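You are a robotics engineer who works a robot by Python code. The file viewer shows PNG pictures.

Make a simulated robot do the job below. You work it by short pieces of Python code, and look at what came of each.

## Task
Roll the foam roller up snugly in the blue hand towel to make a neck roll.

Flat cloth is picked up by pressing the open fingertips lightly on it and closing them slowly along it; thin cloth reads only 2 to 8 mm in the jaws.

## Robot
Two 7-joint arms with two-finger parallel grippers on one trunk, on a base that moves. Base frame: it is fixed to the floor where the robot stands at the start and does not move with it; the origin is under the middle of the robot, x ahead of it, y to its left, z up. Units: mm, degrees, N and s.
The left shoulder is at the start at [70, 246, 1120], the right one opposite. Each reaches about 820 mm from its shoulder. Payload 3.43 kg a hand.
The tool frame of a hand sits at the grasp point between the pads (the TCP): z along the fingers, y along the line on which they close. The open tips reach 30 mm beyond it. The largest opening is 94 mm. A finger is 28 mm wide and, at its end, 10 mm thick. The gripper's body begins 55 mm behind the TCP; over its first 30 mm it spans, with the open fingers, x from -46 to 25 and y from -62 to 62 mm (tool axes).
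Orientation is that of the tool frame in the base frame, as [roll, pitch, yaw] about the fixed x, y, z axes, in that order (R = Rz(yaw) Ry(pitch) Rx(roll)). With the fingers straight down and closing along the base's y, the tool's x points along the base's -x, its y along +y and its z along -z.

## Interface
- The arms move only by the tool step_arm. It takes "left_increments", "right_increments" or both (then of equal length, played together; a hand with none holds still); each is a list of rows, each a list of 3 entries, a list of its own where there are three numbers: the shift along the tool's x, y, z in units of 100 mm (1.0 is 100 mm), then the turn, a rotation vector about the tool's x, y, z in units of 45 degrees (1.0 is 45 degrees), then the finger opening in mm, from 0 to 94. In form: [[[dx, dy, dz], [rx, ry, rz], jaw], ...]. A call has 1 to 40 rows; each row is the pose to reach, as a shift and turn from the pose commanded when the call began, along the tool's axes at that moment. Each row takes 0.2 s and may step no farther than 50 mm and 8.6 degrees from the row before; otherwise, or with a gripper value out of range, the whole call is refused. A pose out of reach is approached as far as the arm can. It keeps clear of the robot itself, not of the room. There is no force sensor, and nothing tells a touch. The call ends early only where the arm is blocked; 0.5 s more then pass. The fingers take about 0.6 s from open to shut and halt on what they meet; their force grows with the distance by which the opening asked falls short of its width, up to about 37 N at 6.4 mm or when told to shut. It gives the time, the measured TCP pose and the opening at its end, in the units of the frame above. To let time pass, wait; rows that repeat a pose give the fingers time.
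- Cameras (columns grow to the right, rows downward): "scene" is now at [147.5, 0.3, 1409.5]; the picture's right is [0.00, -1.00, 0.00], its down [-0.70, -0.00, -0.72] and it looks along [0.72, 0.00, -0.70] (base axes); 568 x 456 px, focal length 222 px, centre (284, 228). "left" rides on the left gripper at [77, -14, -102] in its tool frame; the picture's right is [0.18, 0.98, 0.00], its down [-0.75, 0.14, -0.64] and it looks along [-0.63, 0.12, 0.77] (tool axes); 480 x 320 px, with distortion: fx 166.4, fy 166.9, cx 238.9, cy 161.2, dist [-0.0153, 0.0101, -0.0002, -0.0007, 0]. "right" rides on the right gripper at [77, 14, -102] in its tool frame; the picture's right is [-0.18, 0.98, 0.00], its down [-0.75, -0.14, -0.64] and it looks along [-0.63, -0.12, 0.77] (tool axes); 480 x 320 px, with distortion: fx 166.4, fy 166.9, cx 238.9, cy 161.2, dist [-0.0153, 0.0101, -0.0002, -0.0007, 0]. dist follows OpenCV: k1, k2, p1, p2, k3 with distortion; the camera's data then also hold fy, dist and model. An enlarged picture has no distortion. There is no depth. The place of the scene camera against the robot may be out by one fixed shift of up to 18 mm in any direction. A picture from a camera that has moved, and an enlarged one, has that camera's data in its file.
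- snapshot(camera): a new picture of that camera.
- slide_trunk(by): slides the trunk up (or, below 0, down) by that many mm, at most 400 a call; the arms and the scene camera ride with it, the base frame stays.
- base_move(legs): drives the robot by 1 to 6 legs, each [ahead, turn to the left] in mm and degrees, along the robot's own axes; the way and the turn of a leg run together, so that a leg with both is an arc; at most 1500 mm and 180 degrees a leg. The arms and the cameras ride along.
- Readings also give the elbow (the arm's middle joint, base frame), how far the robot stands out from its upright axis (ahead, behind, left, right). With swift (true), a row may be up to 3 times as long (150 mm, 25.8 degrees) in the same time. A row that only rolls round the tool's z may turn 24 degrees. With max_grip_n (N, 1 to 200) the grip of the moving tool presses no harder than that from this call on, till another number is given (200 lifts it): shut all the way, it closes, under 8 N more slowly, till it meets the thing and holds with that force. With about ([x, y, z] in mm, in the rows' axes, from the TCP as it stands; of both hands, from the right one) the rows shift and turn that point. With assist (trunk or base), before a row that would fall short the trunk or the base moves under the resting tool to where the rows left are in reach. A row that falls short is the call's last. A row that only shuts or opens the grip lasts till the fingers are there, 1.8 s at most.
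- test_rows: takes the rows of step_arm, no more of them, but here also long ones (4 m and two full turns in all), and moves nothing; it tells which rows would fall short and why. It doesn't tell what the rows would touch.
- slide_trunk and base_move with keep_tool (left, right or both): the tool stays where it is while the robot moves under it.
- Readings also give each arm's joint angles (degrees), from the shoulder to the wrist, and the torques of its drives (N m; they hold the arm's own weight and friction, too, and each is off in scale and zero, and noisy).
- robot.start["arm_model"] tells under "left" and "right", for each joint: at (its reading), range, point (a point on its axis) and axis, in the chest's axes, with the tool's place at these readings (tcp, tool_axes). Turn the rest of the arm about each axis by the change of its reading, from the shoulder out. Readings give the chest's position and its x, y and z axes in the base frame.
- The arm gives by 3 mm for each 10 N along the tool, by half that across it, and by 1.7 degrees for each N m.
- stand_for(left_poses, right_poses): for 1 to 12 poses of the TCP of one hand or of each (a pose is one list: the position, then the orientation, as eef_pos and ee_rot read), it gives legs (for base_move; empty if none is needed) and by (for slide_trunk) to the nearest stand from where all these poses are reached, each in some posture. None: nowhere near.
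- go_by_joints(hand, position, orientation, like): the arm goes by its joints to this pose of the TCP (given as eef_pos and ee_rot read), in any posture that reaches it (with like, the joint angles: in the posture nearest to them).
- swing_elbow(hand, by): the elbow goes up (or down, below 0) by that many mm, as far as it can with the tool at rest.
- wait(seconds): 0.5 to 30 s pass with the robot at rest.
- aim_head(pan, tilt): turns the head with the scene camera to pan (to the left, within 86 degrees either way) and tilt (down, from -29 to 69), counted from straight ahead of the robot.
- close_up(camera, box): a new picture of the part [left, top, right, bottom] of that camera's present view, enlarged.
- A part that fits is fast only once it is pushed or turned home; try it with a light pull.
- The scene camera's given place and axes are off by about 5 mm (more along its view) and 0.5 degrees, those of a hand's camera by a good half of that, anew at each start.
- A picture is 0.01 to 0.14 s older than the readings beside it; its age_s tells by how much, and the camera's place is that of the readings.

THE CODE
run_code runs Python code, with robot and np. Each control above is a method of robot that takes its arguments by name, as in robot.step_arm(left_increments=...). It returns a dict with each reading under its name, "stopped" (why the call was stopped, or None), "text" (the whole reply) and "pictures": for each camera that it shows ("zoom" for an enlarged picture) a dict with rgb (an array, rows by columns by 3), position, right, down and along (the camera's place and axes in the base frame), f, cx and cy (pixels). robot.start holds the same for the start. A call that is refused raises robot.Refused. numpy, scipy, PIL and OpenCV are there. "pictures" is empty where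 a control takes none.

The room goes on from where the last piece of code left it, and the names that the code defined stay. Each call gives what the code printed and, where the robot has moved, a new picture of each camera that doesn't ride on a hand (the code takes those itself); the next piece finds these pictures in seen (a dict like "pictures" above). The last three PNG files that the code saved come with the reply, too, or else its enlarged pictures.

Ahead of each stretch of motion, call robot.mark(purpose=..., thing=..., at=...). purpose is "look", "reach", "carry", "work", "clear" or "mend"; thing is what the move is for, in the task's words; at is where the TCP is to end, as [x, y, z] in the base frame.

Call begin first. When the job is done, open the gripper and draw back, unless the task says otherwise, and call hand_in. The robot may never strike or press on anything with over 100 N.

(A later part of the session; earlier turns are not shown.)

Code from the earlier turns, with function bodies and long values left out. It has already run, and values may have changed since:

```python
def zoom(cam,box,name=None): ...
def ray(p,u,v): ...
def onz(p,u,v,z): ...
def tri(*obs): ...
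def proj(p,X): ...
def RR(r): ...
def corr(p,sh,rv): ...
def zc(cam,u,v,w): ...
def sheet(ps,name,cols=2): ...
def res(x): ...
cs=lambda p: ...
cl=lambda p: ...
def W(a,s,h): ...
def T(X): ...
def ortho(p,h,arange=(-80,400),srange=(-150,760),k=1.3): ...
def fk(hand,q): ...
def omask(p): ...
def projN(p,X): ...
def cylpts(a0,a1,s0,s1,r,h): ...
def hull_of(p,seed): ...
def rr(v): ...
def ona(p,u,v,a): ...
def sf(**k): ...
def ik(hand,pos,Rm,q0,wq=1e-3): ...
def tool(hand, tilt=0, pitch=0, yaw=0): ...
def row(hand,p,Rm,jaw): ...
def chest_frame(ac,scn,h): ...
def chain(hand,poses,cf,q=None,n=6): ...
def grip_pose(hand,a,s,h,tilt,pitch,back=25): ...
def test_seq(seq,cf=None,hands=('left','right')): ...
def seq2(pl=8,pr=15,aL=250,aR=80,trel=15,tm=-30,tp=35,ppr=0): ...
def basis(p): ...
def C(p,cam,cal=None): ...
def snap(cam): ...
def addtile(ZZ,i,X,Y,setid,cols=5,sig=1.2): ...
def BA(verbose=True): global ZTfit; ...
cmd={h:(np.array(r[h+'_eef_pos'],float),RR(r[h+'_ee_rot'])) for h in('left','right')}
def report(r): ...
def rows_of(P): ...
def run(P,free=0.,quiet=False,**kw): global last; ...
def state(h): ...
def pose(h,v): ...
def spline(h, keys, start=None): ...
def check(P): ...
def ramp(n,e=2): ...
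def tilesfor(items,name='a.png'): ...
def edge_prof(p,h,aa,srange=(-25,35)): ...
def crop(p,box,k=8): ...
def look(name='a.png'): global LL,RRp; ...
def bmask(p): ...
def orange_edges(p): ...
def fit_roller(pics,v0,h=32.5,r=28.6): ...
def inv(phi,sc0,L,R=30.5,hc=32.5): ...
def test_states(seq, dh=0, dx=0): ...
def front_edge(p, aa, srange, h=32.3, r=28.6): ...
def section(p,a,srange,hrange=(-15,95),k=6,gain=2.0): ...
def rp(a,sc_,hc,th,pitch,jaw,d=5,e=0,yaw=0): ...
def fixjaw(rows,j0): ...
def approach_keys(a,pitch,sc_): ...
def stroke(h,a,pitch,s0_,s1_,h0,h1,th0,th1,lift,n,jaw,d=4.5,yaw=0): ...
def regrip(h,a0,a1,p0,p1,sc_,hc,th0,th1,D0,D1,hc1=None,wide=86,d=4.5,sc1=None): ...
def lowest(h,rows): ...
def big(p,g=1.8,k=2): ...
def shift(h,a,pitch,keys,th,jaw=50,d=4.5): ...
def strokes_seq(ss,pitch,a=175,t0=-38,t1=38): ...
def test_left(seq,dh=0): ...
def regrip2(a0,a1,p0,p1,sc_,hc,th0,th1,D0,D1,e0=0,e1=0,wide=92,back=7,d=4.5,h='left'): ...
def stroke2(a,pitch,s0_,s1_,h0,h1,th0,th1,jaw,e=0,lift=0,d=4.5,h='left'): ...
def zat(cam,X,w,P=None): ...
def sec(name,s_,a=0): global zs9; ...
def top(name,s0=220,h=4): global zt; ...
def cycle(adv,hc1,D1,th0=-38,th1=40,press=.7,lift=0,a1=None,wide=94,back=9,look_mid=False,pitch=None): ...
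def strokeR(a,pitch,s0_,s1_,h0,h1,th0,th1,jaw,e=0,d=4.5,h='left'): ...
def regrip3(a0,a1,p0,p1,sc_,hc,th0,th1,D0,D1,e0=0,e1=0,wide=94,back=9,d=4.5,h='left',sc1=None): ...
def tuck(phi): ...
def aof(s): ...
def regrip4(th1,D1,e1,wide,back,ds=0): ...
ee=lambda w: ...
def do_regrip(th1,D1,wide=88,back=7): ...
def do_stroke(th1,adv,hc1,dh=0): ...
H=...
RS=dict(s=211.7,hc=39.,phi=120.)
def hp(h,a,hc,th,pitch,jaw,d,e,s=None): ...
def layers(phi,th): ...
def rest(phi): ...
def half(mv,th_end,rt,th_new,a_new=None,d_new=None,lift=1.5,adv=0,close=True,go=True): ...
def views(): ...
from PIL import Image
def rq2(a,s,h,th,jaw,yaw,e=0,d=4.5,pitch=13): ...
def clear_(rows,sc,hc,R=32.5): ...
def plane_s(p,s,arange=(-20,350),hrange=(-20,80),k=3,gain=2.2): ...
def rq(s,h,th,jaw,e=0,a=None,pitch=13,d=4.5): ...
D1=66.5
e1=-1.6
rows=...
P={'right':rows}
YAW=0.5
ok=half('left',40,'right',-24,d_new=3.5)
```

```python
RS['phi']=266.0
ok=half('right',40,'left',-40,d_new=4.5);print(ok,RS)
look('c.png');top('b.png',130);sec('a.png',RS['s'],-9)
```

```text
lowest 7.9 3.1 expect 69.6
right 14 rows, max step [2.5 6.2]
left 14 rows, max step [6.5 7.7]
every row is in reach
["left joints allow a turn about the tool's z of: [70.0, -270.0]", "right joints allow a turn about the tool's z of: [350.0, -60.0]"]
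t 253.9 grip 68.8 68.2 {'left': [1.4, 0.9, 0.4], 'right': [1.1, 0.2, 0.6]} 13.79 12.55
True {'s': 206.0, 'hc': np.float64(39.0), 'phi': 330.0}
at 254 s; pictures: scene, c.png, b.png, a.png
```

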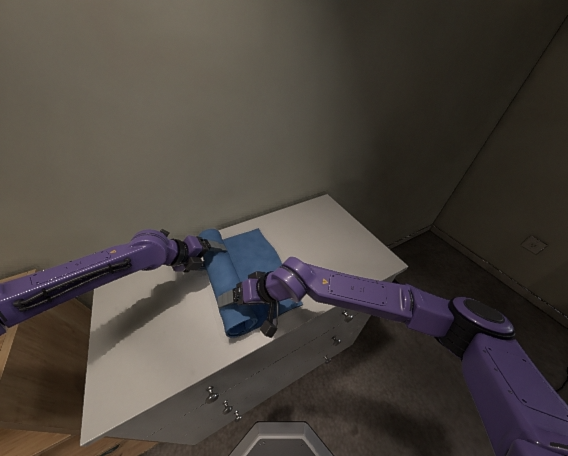

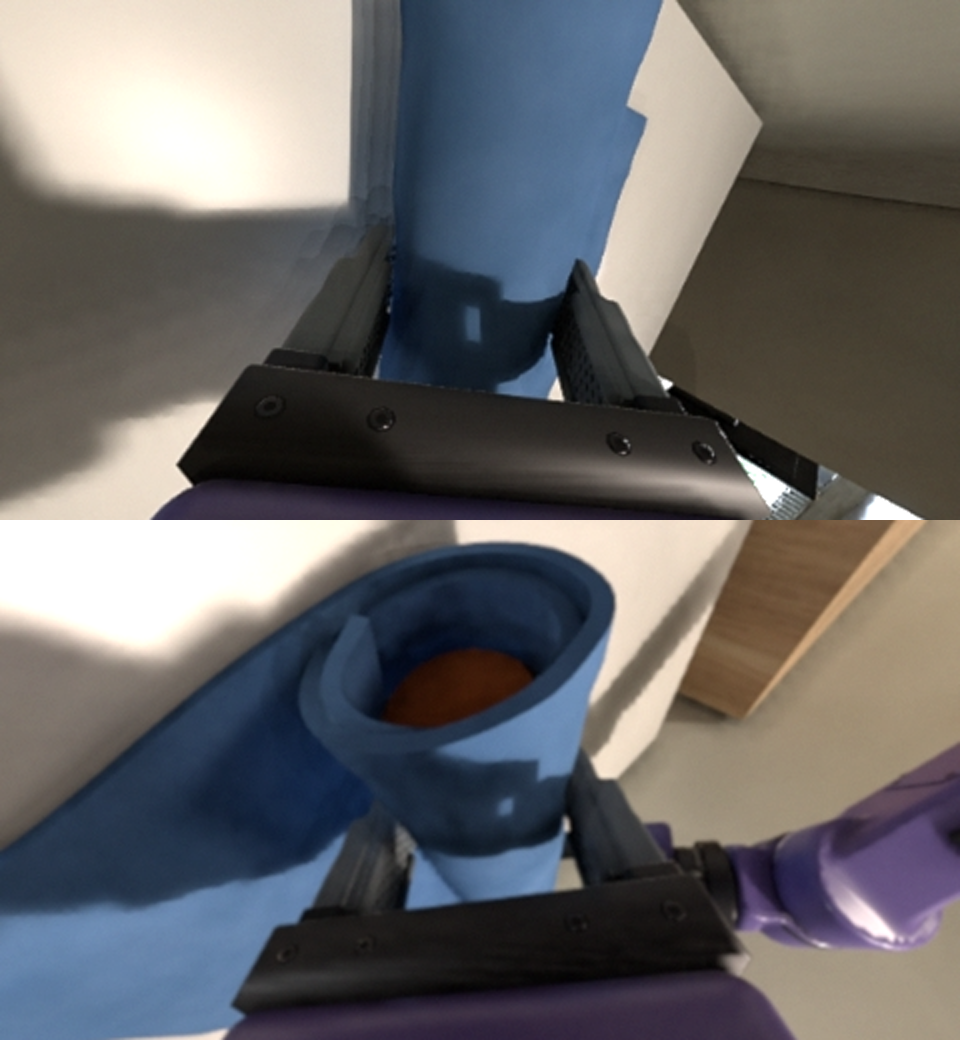

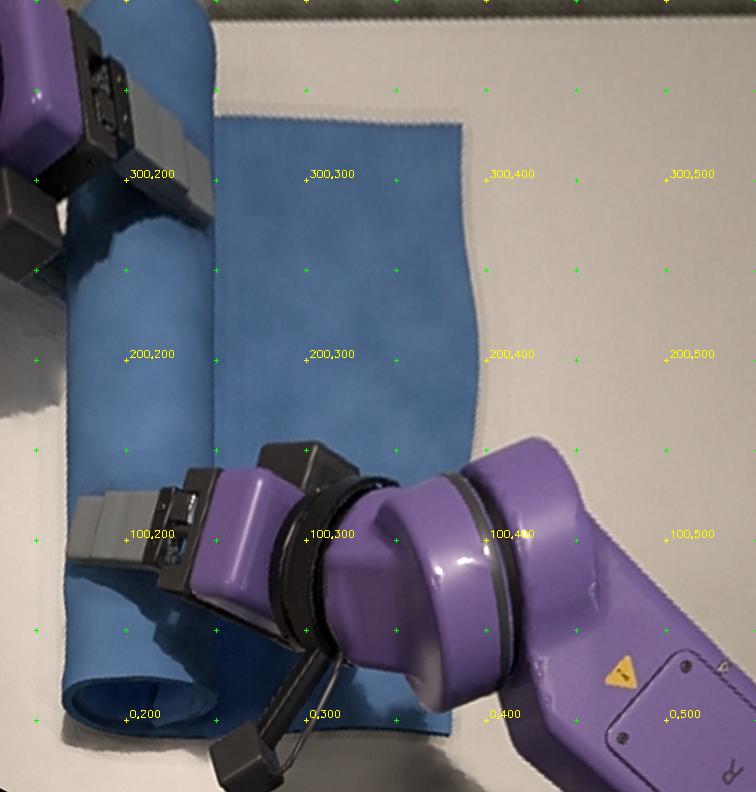

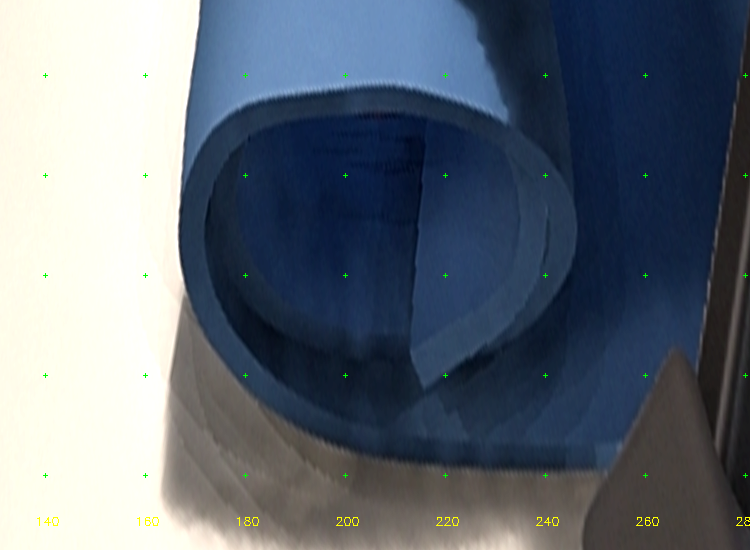

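```python
RS['phi']=334.0
ok=half('left',40,'right',-24,d_new=3.5);print(ok,RS)
look('d.png');i1=sec(None,RS['s'],-9)
if ok and abs(H['right']['D']-71)<4:
    ok=half('right',40,'left',-40,d_new=4.5);print(ok,RS)
look('c.png');top('b.png',130);sec('a.png',RS['s'],-9)
```

```text
lowest 8.5 4.3 expect 69.6
left 14 rows, max step [3.9 7.7]
right 14 rows, max step [7.1 6.2]
every row is in reach
["left joints allow a turn about the tool's z of: [130.0, -270.0]", "right joints allow a turn about the tool's z of: [320.0, -40.0]"]
t 263.1 grip 68.6 68.4 {'left': [-0.3, 0.9, 1.0], 'right': [0.1, 0.4, 1.4]} 19.67 11.33
True {'s': 206.0, 'hc': np.float64(42.8), 'phi': 414.0}
lowest 11.7 4.9 expect 72.8
right 14 rows, max step [2.5 6.2]
left 14 rows, max step [6.8 7.7]
every row is in reach
["left joints allow a turn about the tool's z of: [70.0, -270.0]", "right joints allow a turn about the tool's z of: [350.0, -60.0]"]
t 267.7 grip 71.3 69.0 {'left': [-0.2, 0.0, -0.9], 'right': [-0.0, -0.1, -0.1]} 14.02 12.64
True {'s': 206.0, 'hc': np.float64(42.8), 'phi': 478.0}
at 268 s; pictures: scene, c.png, b.png, a.png
```

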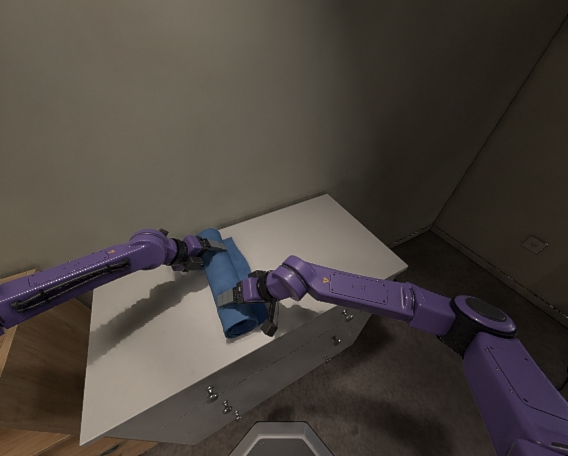

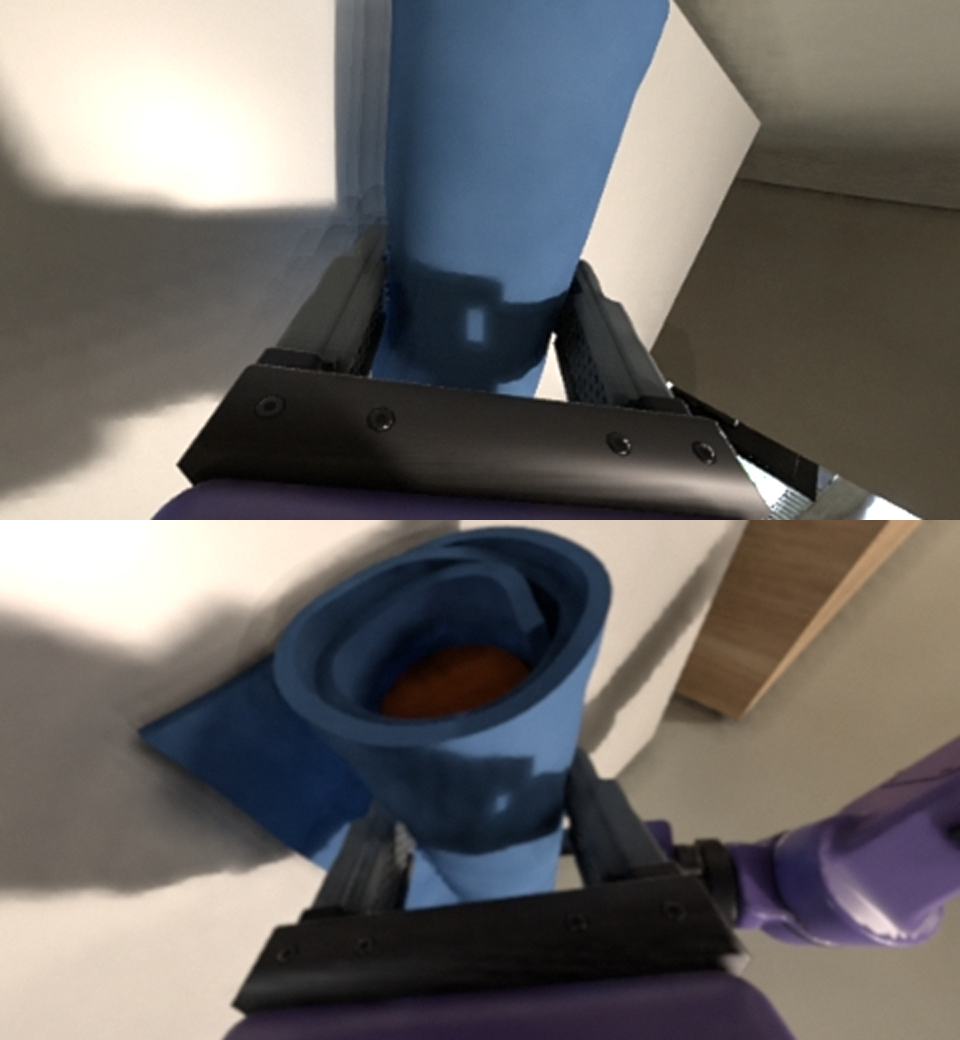

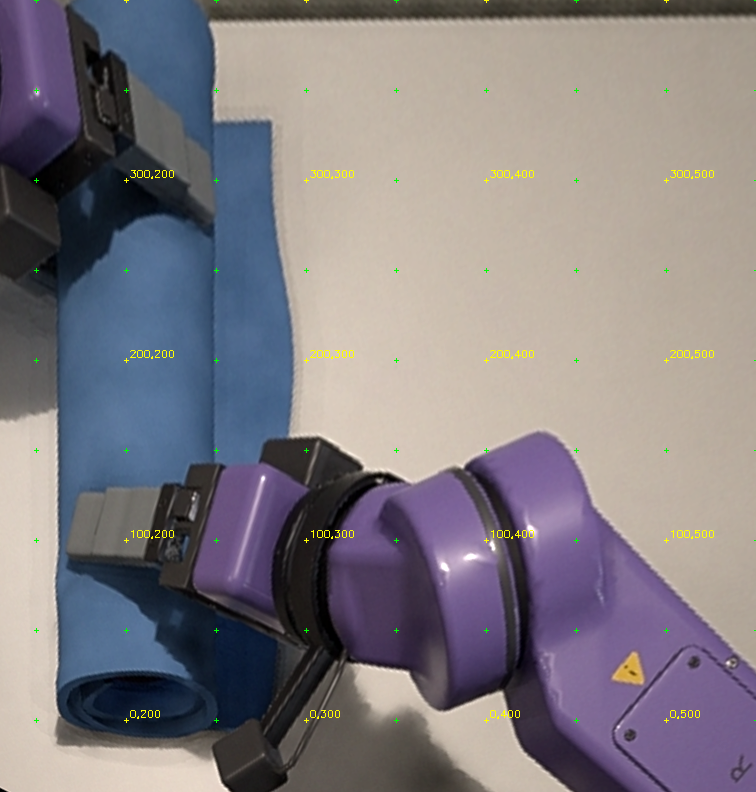

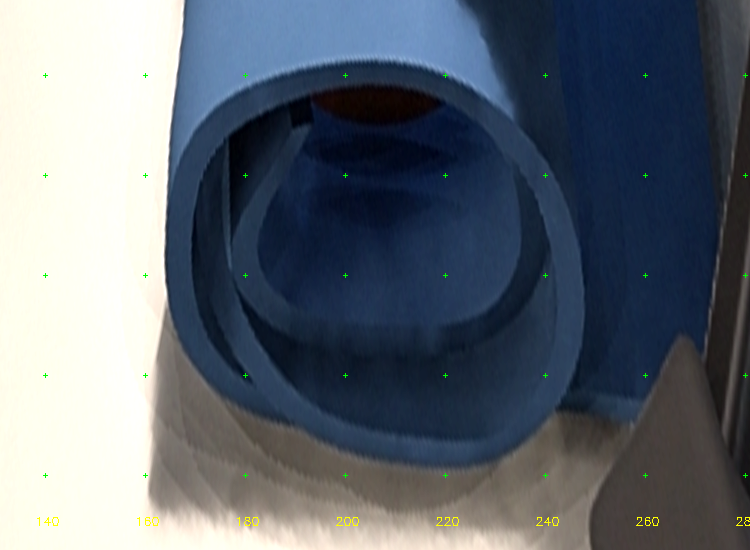

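```python
ok=half('left',40,'right',-24,d_new=3.5,lift=0.3);print(ok,RS)
look('c.png');top('b.png',130);sec('a.png',RS['s'],-6)
```

```text
lowest 11.2 8.0 expect 72.8
left 14 rows, max step [3.4 7.7]
right 14 rows, max step [6.3 6.2]
every row is in reach
["left joints allow a turn about the tool's z of: [120.0, -270.0]", "right joints allow a turn about the tool's z of: [320.0, -40.0]"]
t 272.5 grip 71.2 71.3 {'left': [-0.9, 2.0, -1.0], 'right': [0.0, 0.2, 2.1]} 19.52 11.35
True {'s': 206.0, 'hc': np.float64(41.599999999999994), 'phi': 558.0}
at 273 s; pictures: scene, c.png, b.png, a.png
```

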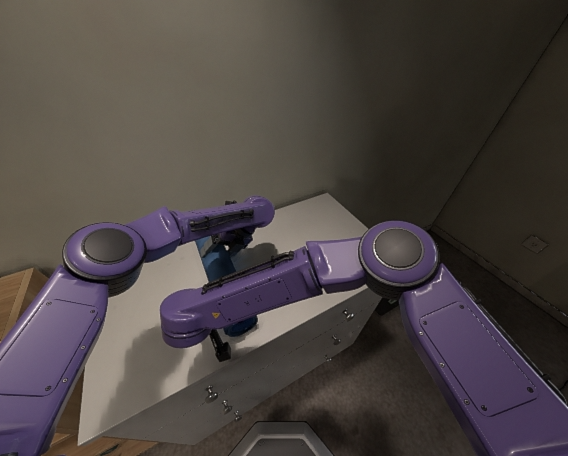

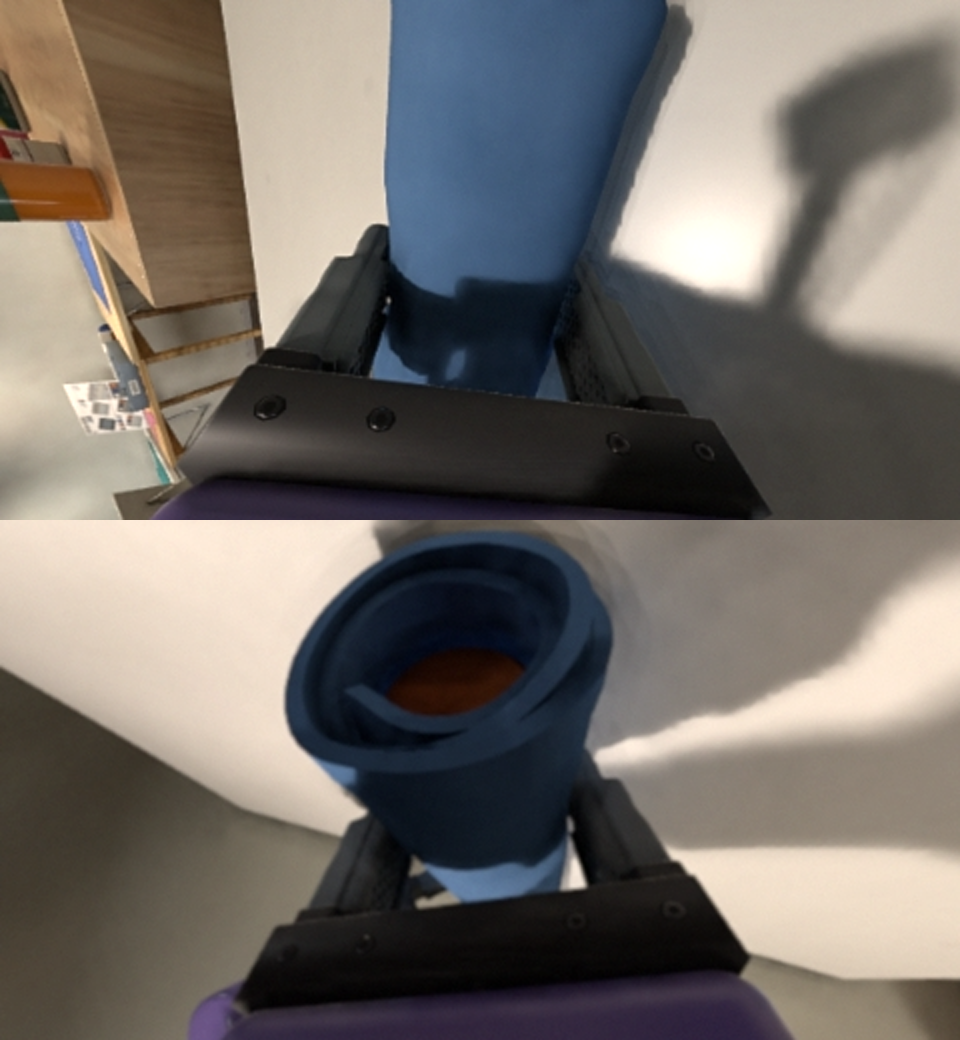

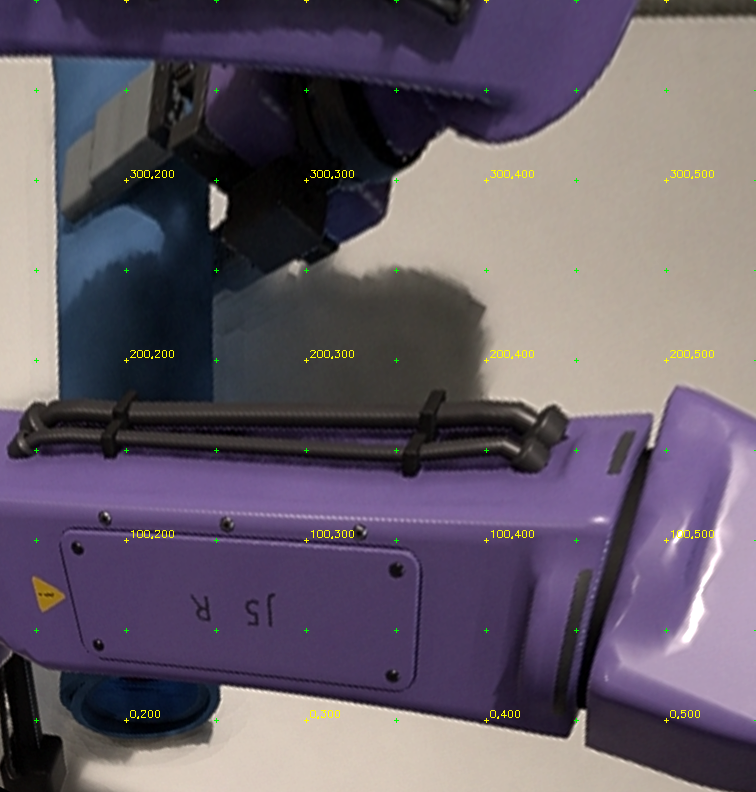

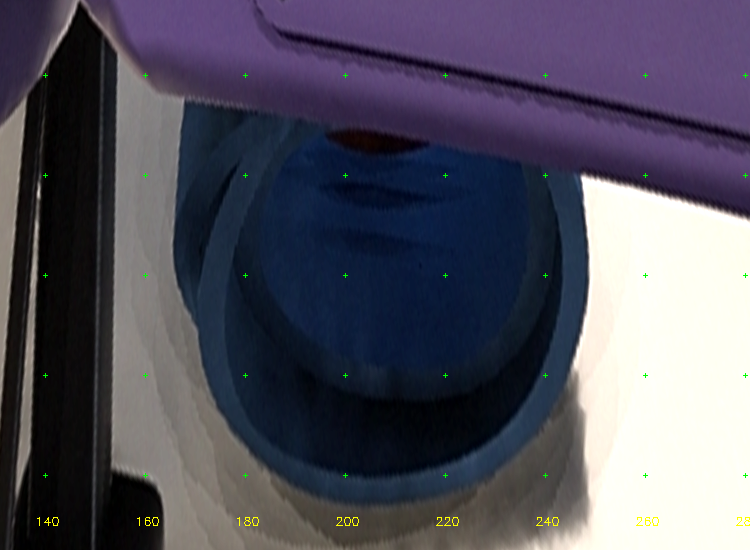

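```python
LL=C(snap('left'),'left');print(T(LL['position']).round(0))
zl=zat('left',W(200,235,4),70);zl2=zat('left',W(290,235,4),130)
def gam(im,g=0.6): return (255*(im/255.)**g).astype('u1')
sheet([gam(ortho(zl,3.5,(120,260),(200,290),5)),gam(ortho(zl2,3.5,(220,360),(200,290),5))],'a.png',2)
Image.fromarray(gam(big(zl,1.5,2))).save('b.png')
```

```text
[283. 286. 159.]
at 273 s; pictures: a.png, b.png
```

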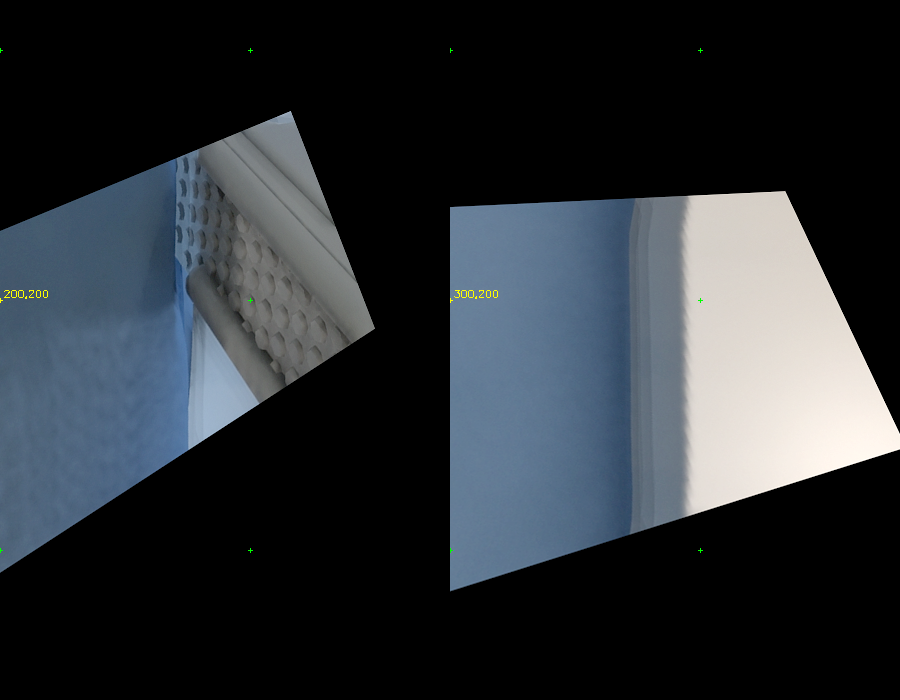

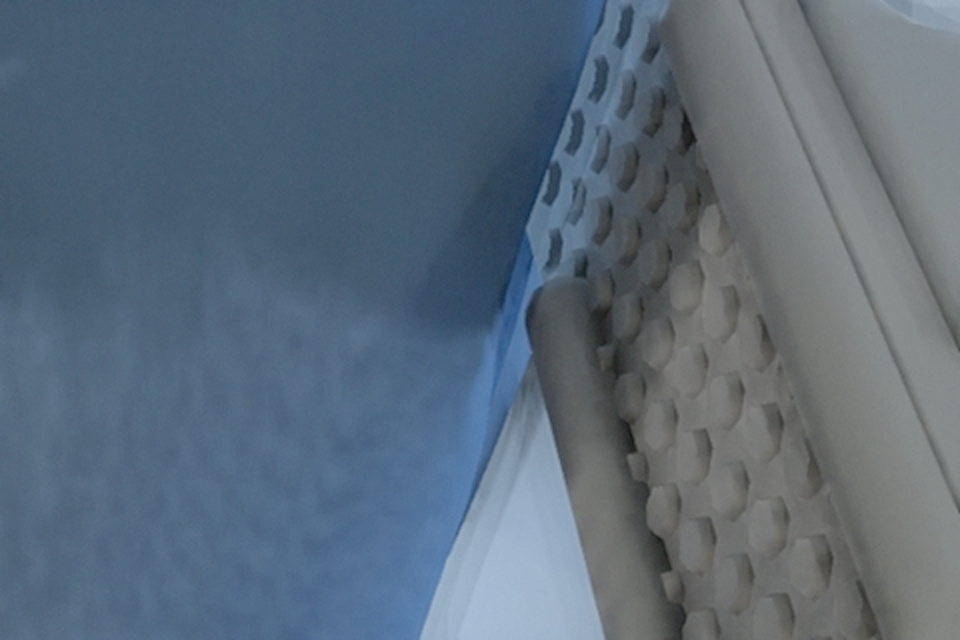

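```python
print(test_states([(rp(238,253,38,0,13,60,4.5),None),(rp(238,253,120,0,10,94,4.5),None)]))
ok=half('right',28,'left',-18,d_new=4.5,lift=-0.6,adv=33);print(ok,RS)
look('c.png');top('b.png',130);sec('a.png',RS['s'],-6)
```

```text
every row is in reach
lowest 16.5 7.5 expect 72.8
right 11 rows, max step [7.3 7. ]
left 11 rows, max step [5.8 7.8]
every row is in reach
["left joints allow a turn about the tool's z of: [90.0, -350.0]", "right joints allow a turn about the tool's z of: [360.0, -60.0]"]
t 281.0 grip 73.4 71.4 {'left': [1.0, 1.8, 0.3], 'right': [-0.0, 0.3, 0.7]} 16.84 13.28
True {'s': 239.0, 'hc': np.float64(40.699999999999996), 'phi': 610.0}
at 281 s; pictures: scene, c.png, b.png, a.png
```

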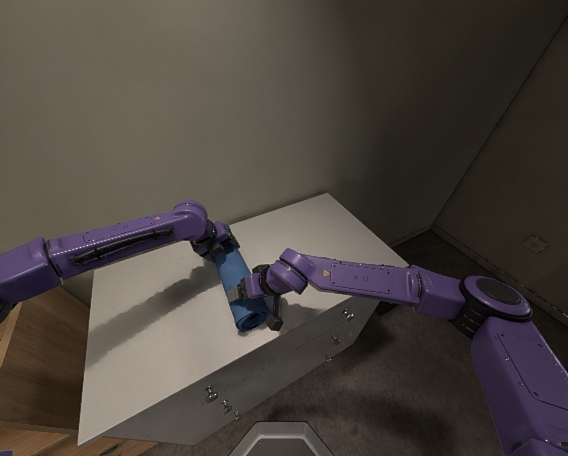

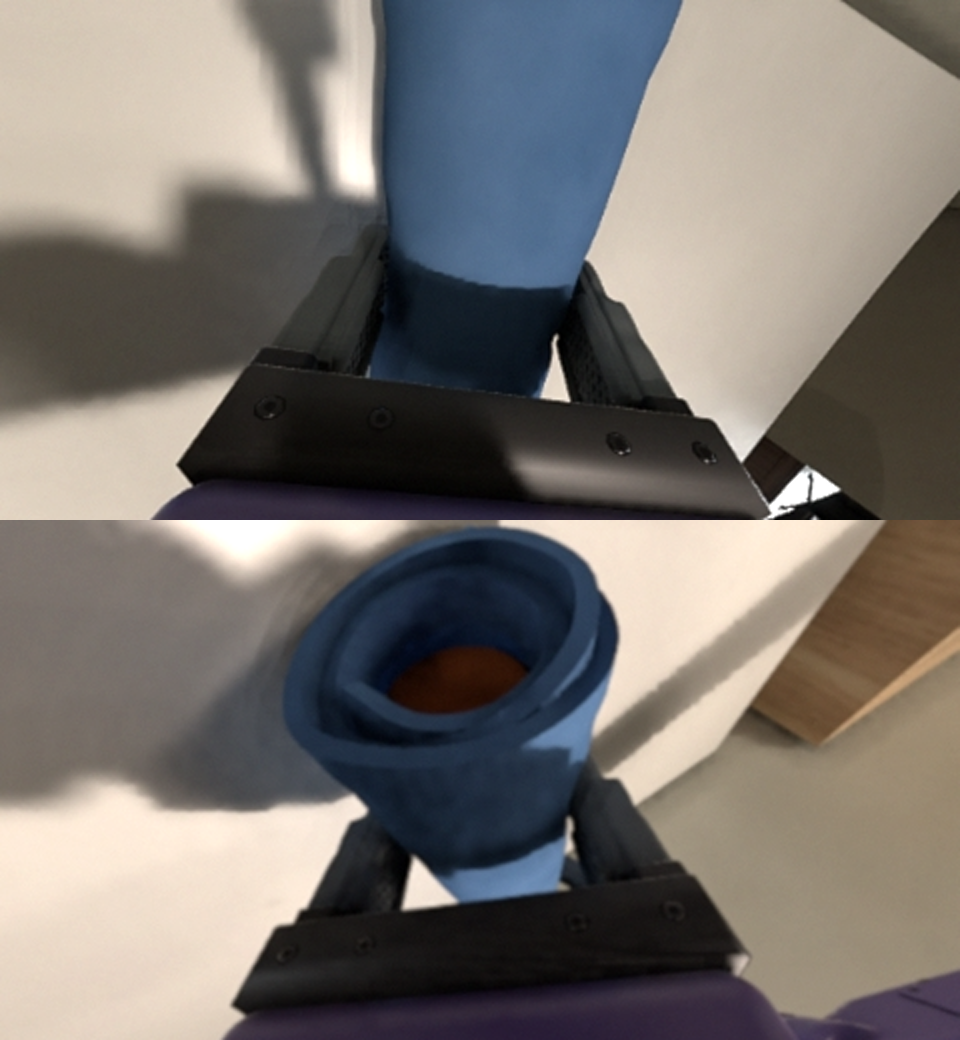

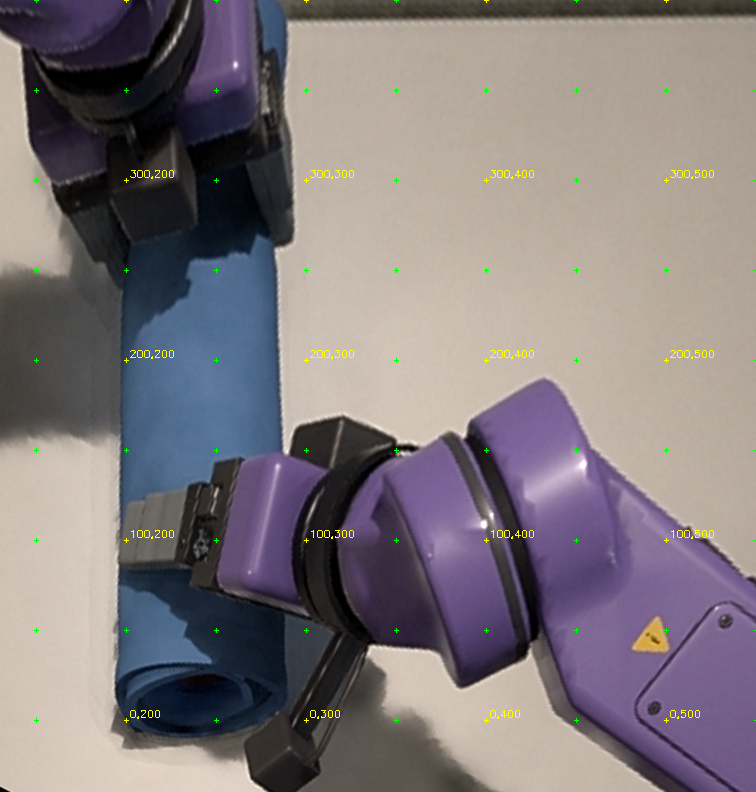

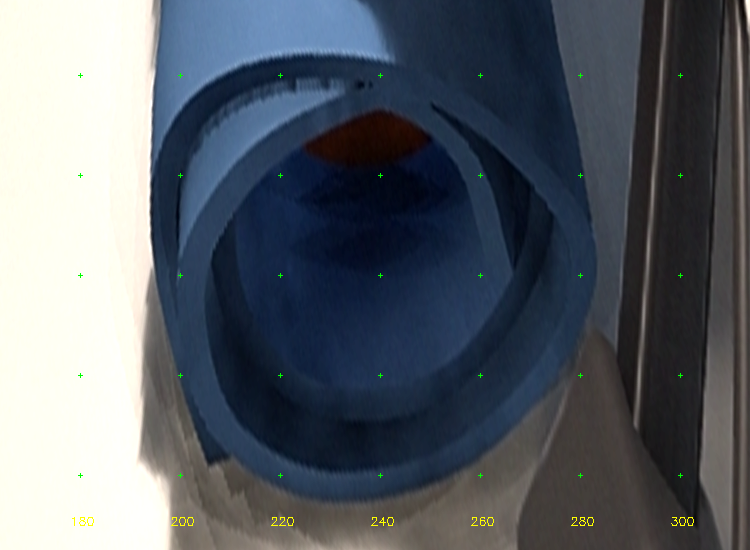

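```python
Rt=H['right'];M=H['left'];print(Rt,M)
sR=RS['s']-(70-172)*np.tan(np.radians(YAW))
Rs=[(cmd['right'][0],cmd['right'][1],82),(cmd['right'][0],cmd['right'][1],94)]
st=state('right');st[6]=94
Rs+=spline('right',[(2,rp(64,sR,40.7,28,26,94,-12,-1,YAW)),(5,rp(42,sR,40.7,27,24,94,-72,-1,0)),(12,[0,430,205,8,12,-12,94])],start=st)
n=len(Rs)
Ls=[(cmd['left'][0],cmd['left'][1],M['jaw'])]*5
for u in ramp(7,2): Ls.append(hp('left',238,40.7-2.9*u,-18+17*u,13,M['jaw'],4.5,M['e'],RS['s']+11.5*u))
Ls+=[Ls[-1]]*(n-len(Ls))
P={'left':Ls,'right':Rs};print(np.round(lowest('right',Rs),1),clear_(Rs,sR,40.7,41))
if check(P):
    robot.mark(purpose='work',thing='foam roller in the towel',at=Ls[-1][0].round().tolist())
    r=run(P)
    M['th']=-1;RS.update(s=RS['s']+11.5,hc=37.8,phi=RS['phi']+17)
    look('c.png');top('b.png',130);sec('a.png',RS['s'],-6)
```

```text
{'a': 70, 'pitch': 26, 'd': 3.5, 'th': 28, 'D': 71.2, 'e': -1.6, 'jaw': 56.75} {'a': 238, 'pitch': 13, 'd': 4.5, 'th': -18, 'D': 73.4, 'e': -1.6, 'jaw': 56.75}
[ 12.3   9.4  14.3  22.8  37.5  58.   77.4  94.2 111.2 128.3 145.5 162.5
 179.3 195.7] [(-1.6, 1.6), (4.4, 7.6), (4.8, 7.3), (6.5, 8.5), (12.1, 15.3), (25.7, 29.6), (44.4, 45.5), (65.3, 60.2), (89.1, 76.1), (115.7, 93.5), (144.5, 112.3), (175.4, 131.9), (208.1, 153.8), (242.6, 178.3)]
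left 14 rows, max step [3.5 3.1]
right 14 rows, max step [31.7  5.3]
every row is in reach
left tcp [232.1 249.2  63.3] tip [238.8 249.7  34.1] err [0.8 1.3 0.8] rot err [ 0.  -0.1 -0. ] w 73.3 q [99.0, 32.0, 71.0, 83.0, -68.0, -88.0, -74.0] tau [16.84, -0.38, 6.64, -3.28, -0.09, -0.13, 0.36]
right tcp [ -8.9 433.9 234.9] tip [ -1.9 431.  205.9] err [-2.   1.2  0.8] rot err [0.2 0.1 0.1] w 93.9 q [106.0, 46.0, 94.0, 110.0, 69.0, 105.0, -162.0] tau [12.72, 0.38, 7.83, -1.31, -0.14, -0.12, 0.08]
t 289.5 stopped None chest z 1111.0
["left joints allow a turn about the tool's z of: [100.0, -300.0]", "right joints allow a turn about the tool's z of: [360.0, -10.0]"]
at 289 s; pictures: scene, c.png, b.png, a.png
```

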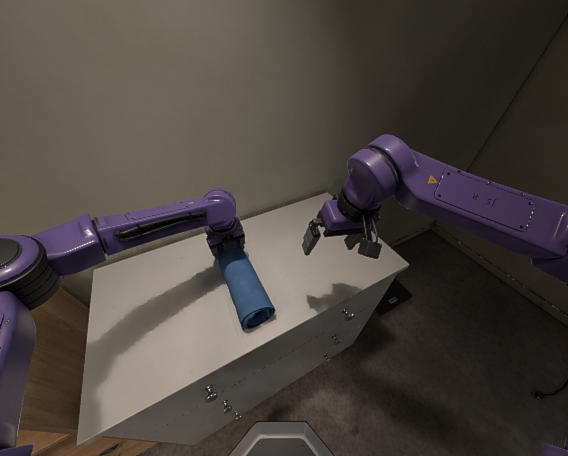

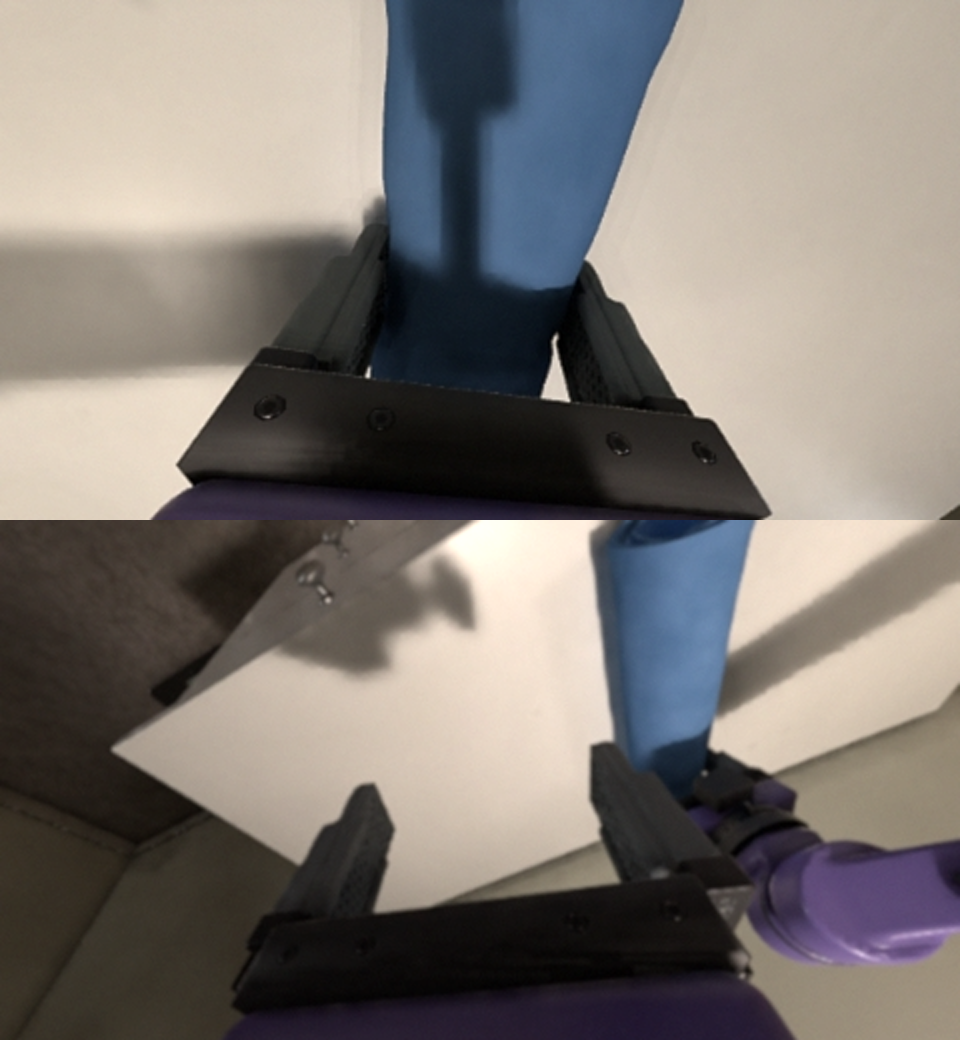

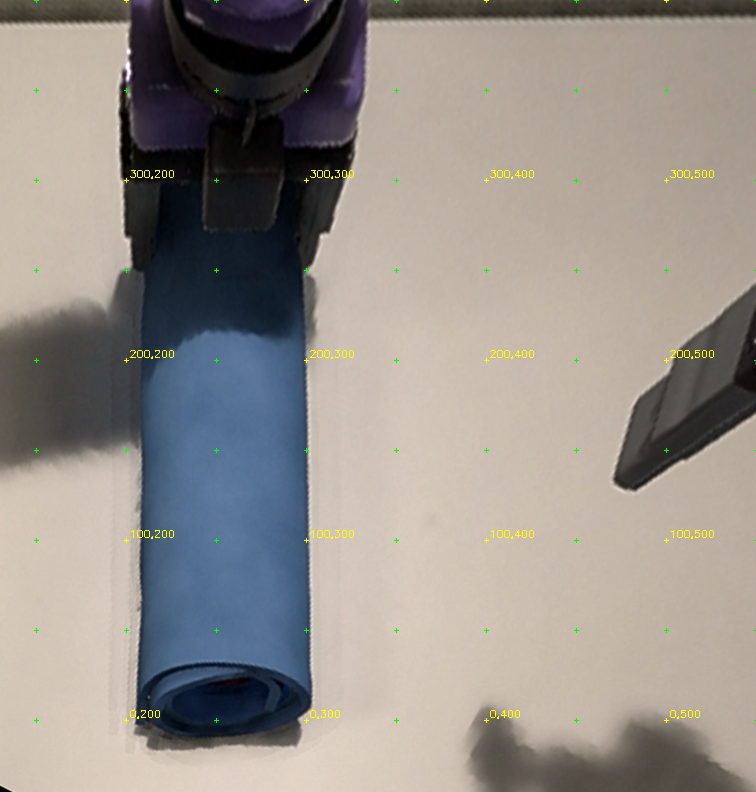

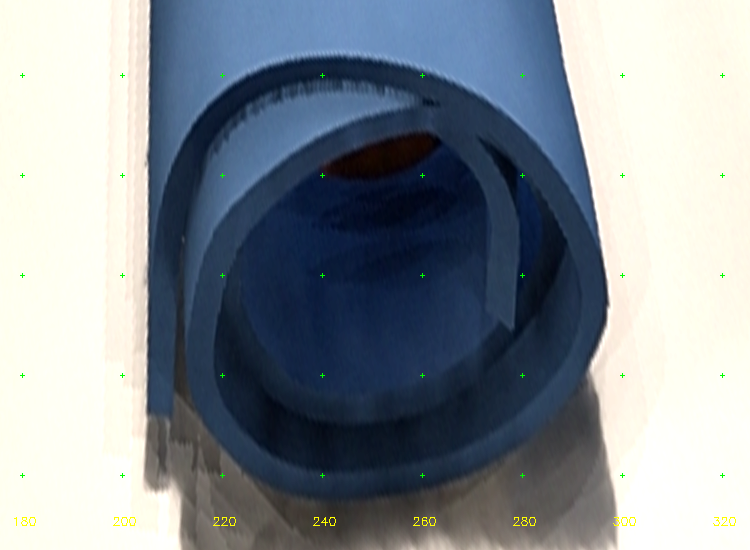

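```python
before=zat('scene',W(120,250,30),110);l0=snap('left')
P={'left':[(cmd['left'][0],cmd['left'][1],j) for j in (76,82,88,94)]}
robot.mark(purpose='clear',thing='foam roller in the towel',at=cmd['left'][0].round().tolist())
r=run(P)
i1=sec(None,250.5,-6)
r=robot.wait(seconds=1.5)
i2=sec(None,250.5,-6);sheet([i1,i2],'a.png',2)
after=zat('scene',W(120,250,30),110)
sheet([ortho(p,38,(-30,260),(180,320),3.2) for p in(before,after)],'b.png',2)
look('c.png')
```

```text
left tcp [233.  249.9  63.5] tip [239.7 250.3  34.3] err [1.7 2.  1. ] rot err [ 0.1 -0.1 -0. ] w 93.9 q [99.0, 32.0, 71.0, 83.0, -68.0, -88.0, -74.0] tau [17.89, -1.77, 7.56, -4.06, -0.17, 0.21, 0.33]
right tcp [ -8.4 433.7 234.8] tip [ -1.4 431.  205.8] err [-1.4  1.   0.7] rot err [-0.   0.1  0.2] w 93.9 q [106.0, 46.0, 94.0, 110.0, 68.0, 105.0, -162.0] tau [12.13, 0.09, 8.62, -1.41, -0.02, -0.29, 0.12]
t 290.4 stopped None chest z 1111.0
["left joints allow a turn about the tool's z of: [100.0, -300.0]"]
at 292 s; pictures: scene, a.png, b.png, c.png
```

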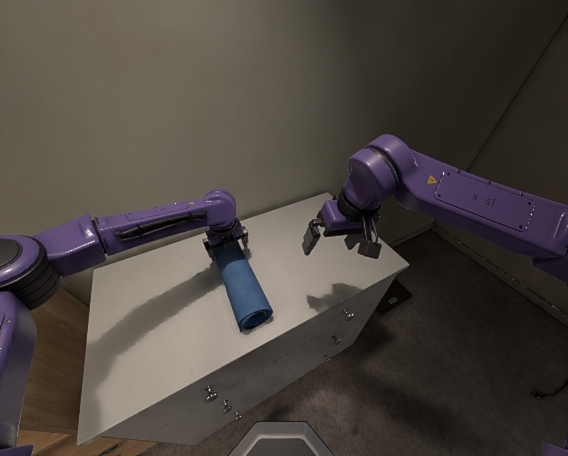

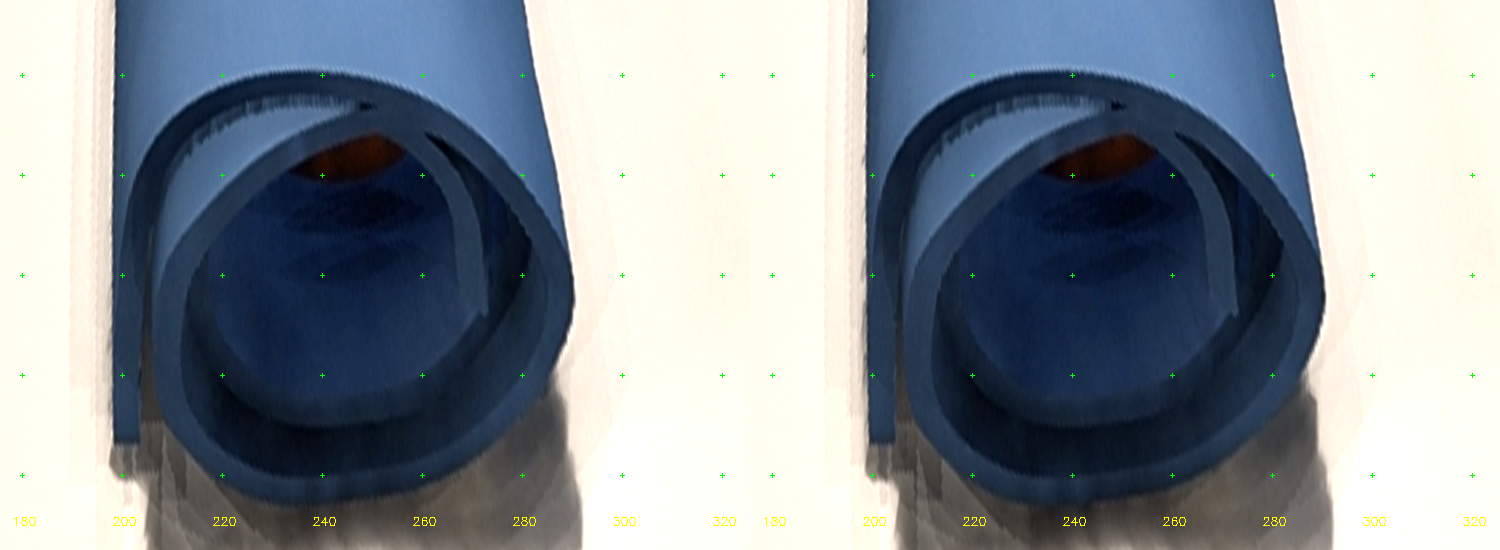

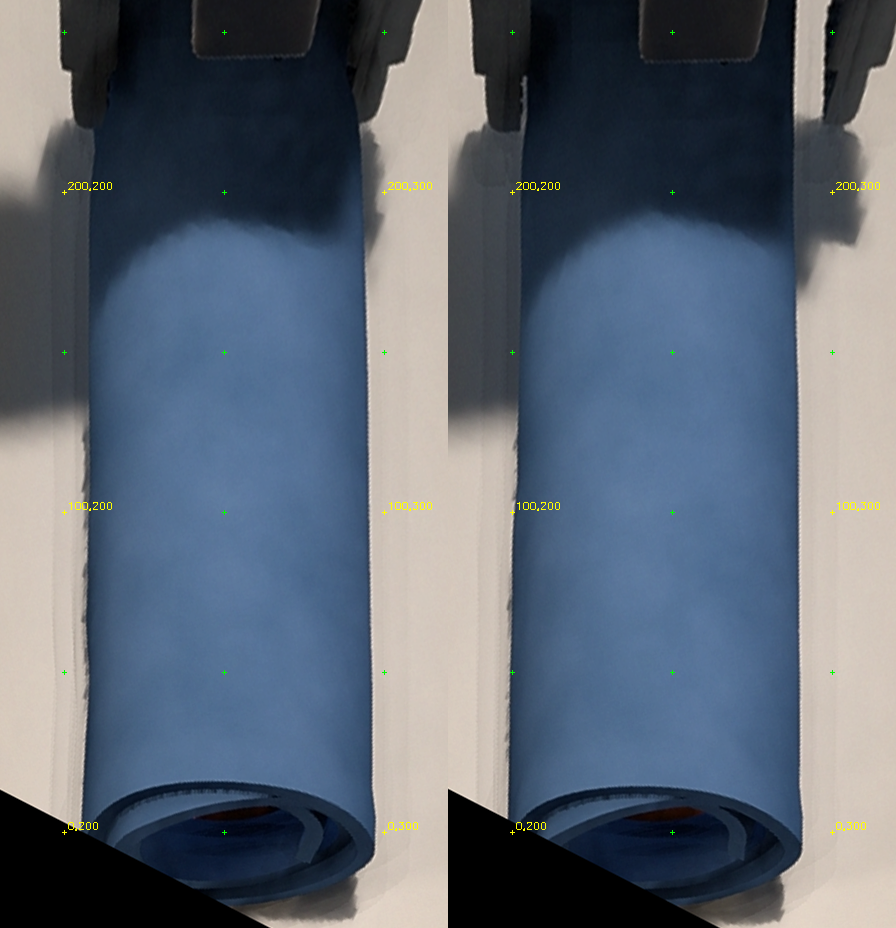

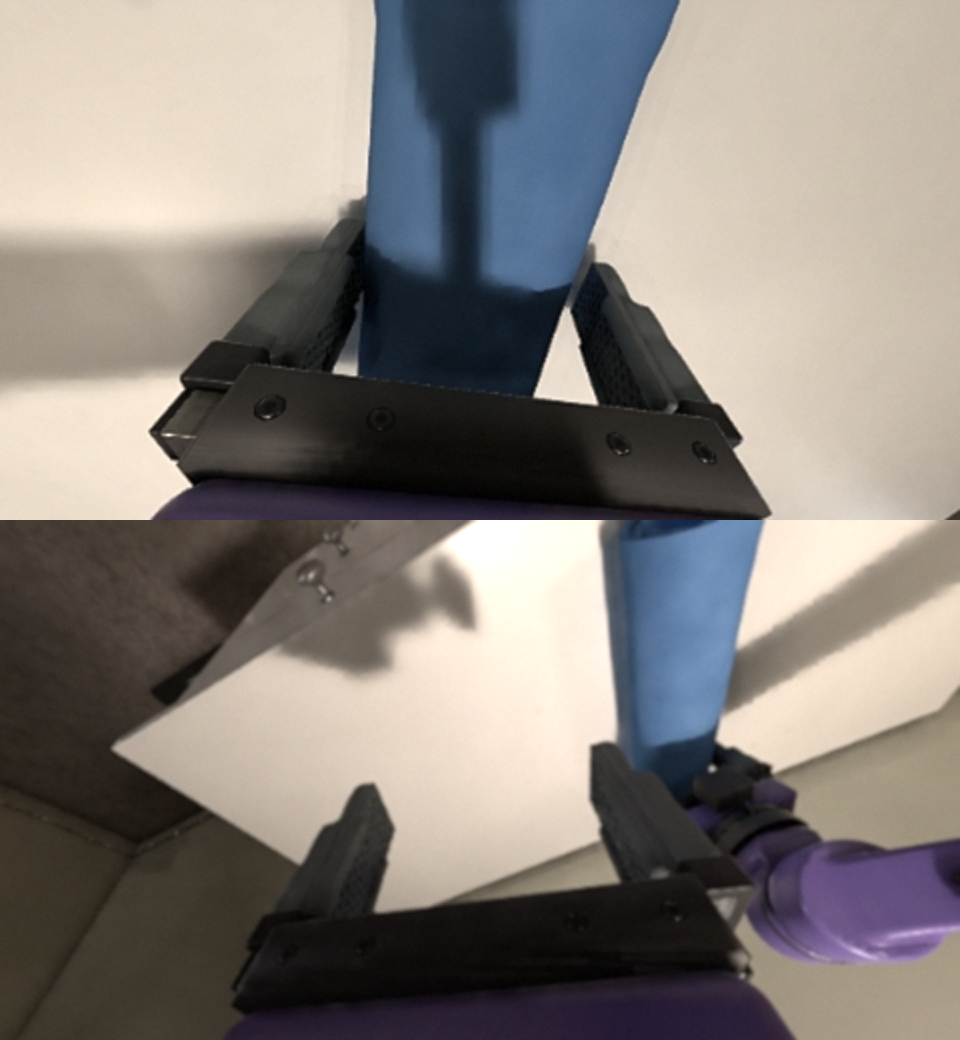

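```python
z1=zat('scene',W(235,203,38),30)
z2=zat('left',W(238,203,38),60)
z3=zat('scene',W(120,200,10),60)
sheet([gam(z1['rgb'],.5),gam(z2['rgb'],.5)],'a.png',2)
Image.fromarray(gam(big(z1,1,2),.45)).save('b.png')
Image.fromarray(gam(big(z3,1,2),.6)).save('c.png')
```

```text
at 292 s; pictures: a.png, b.png, c.png
```

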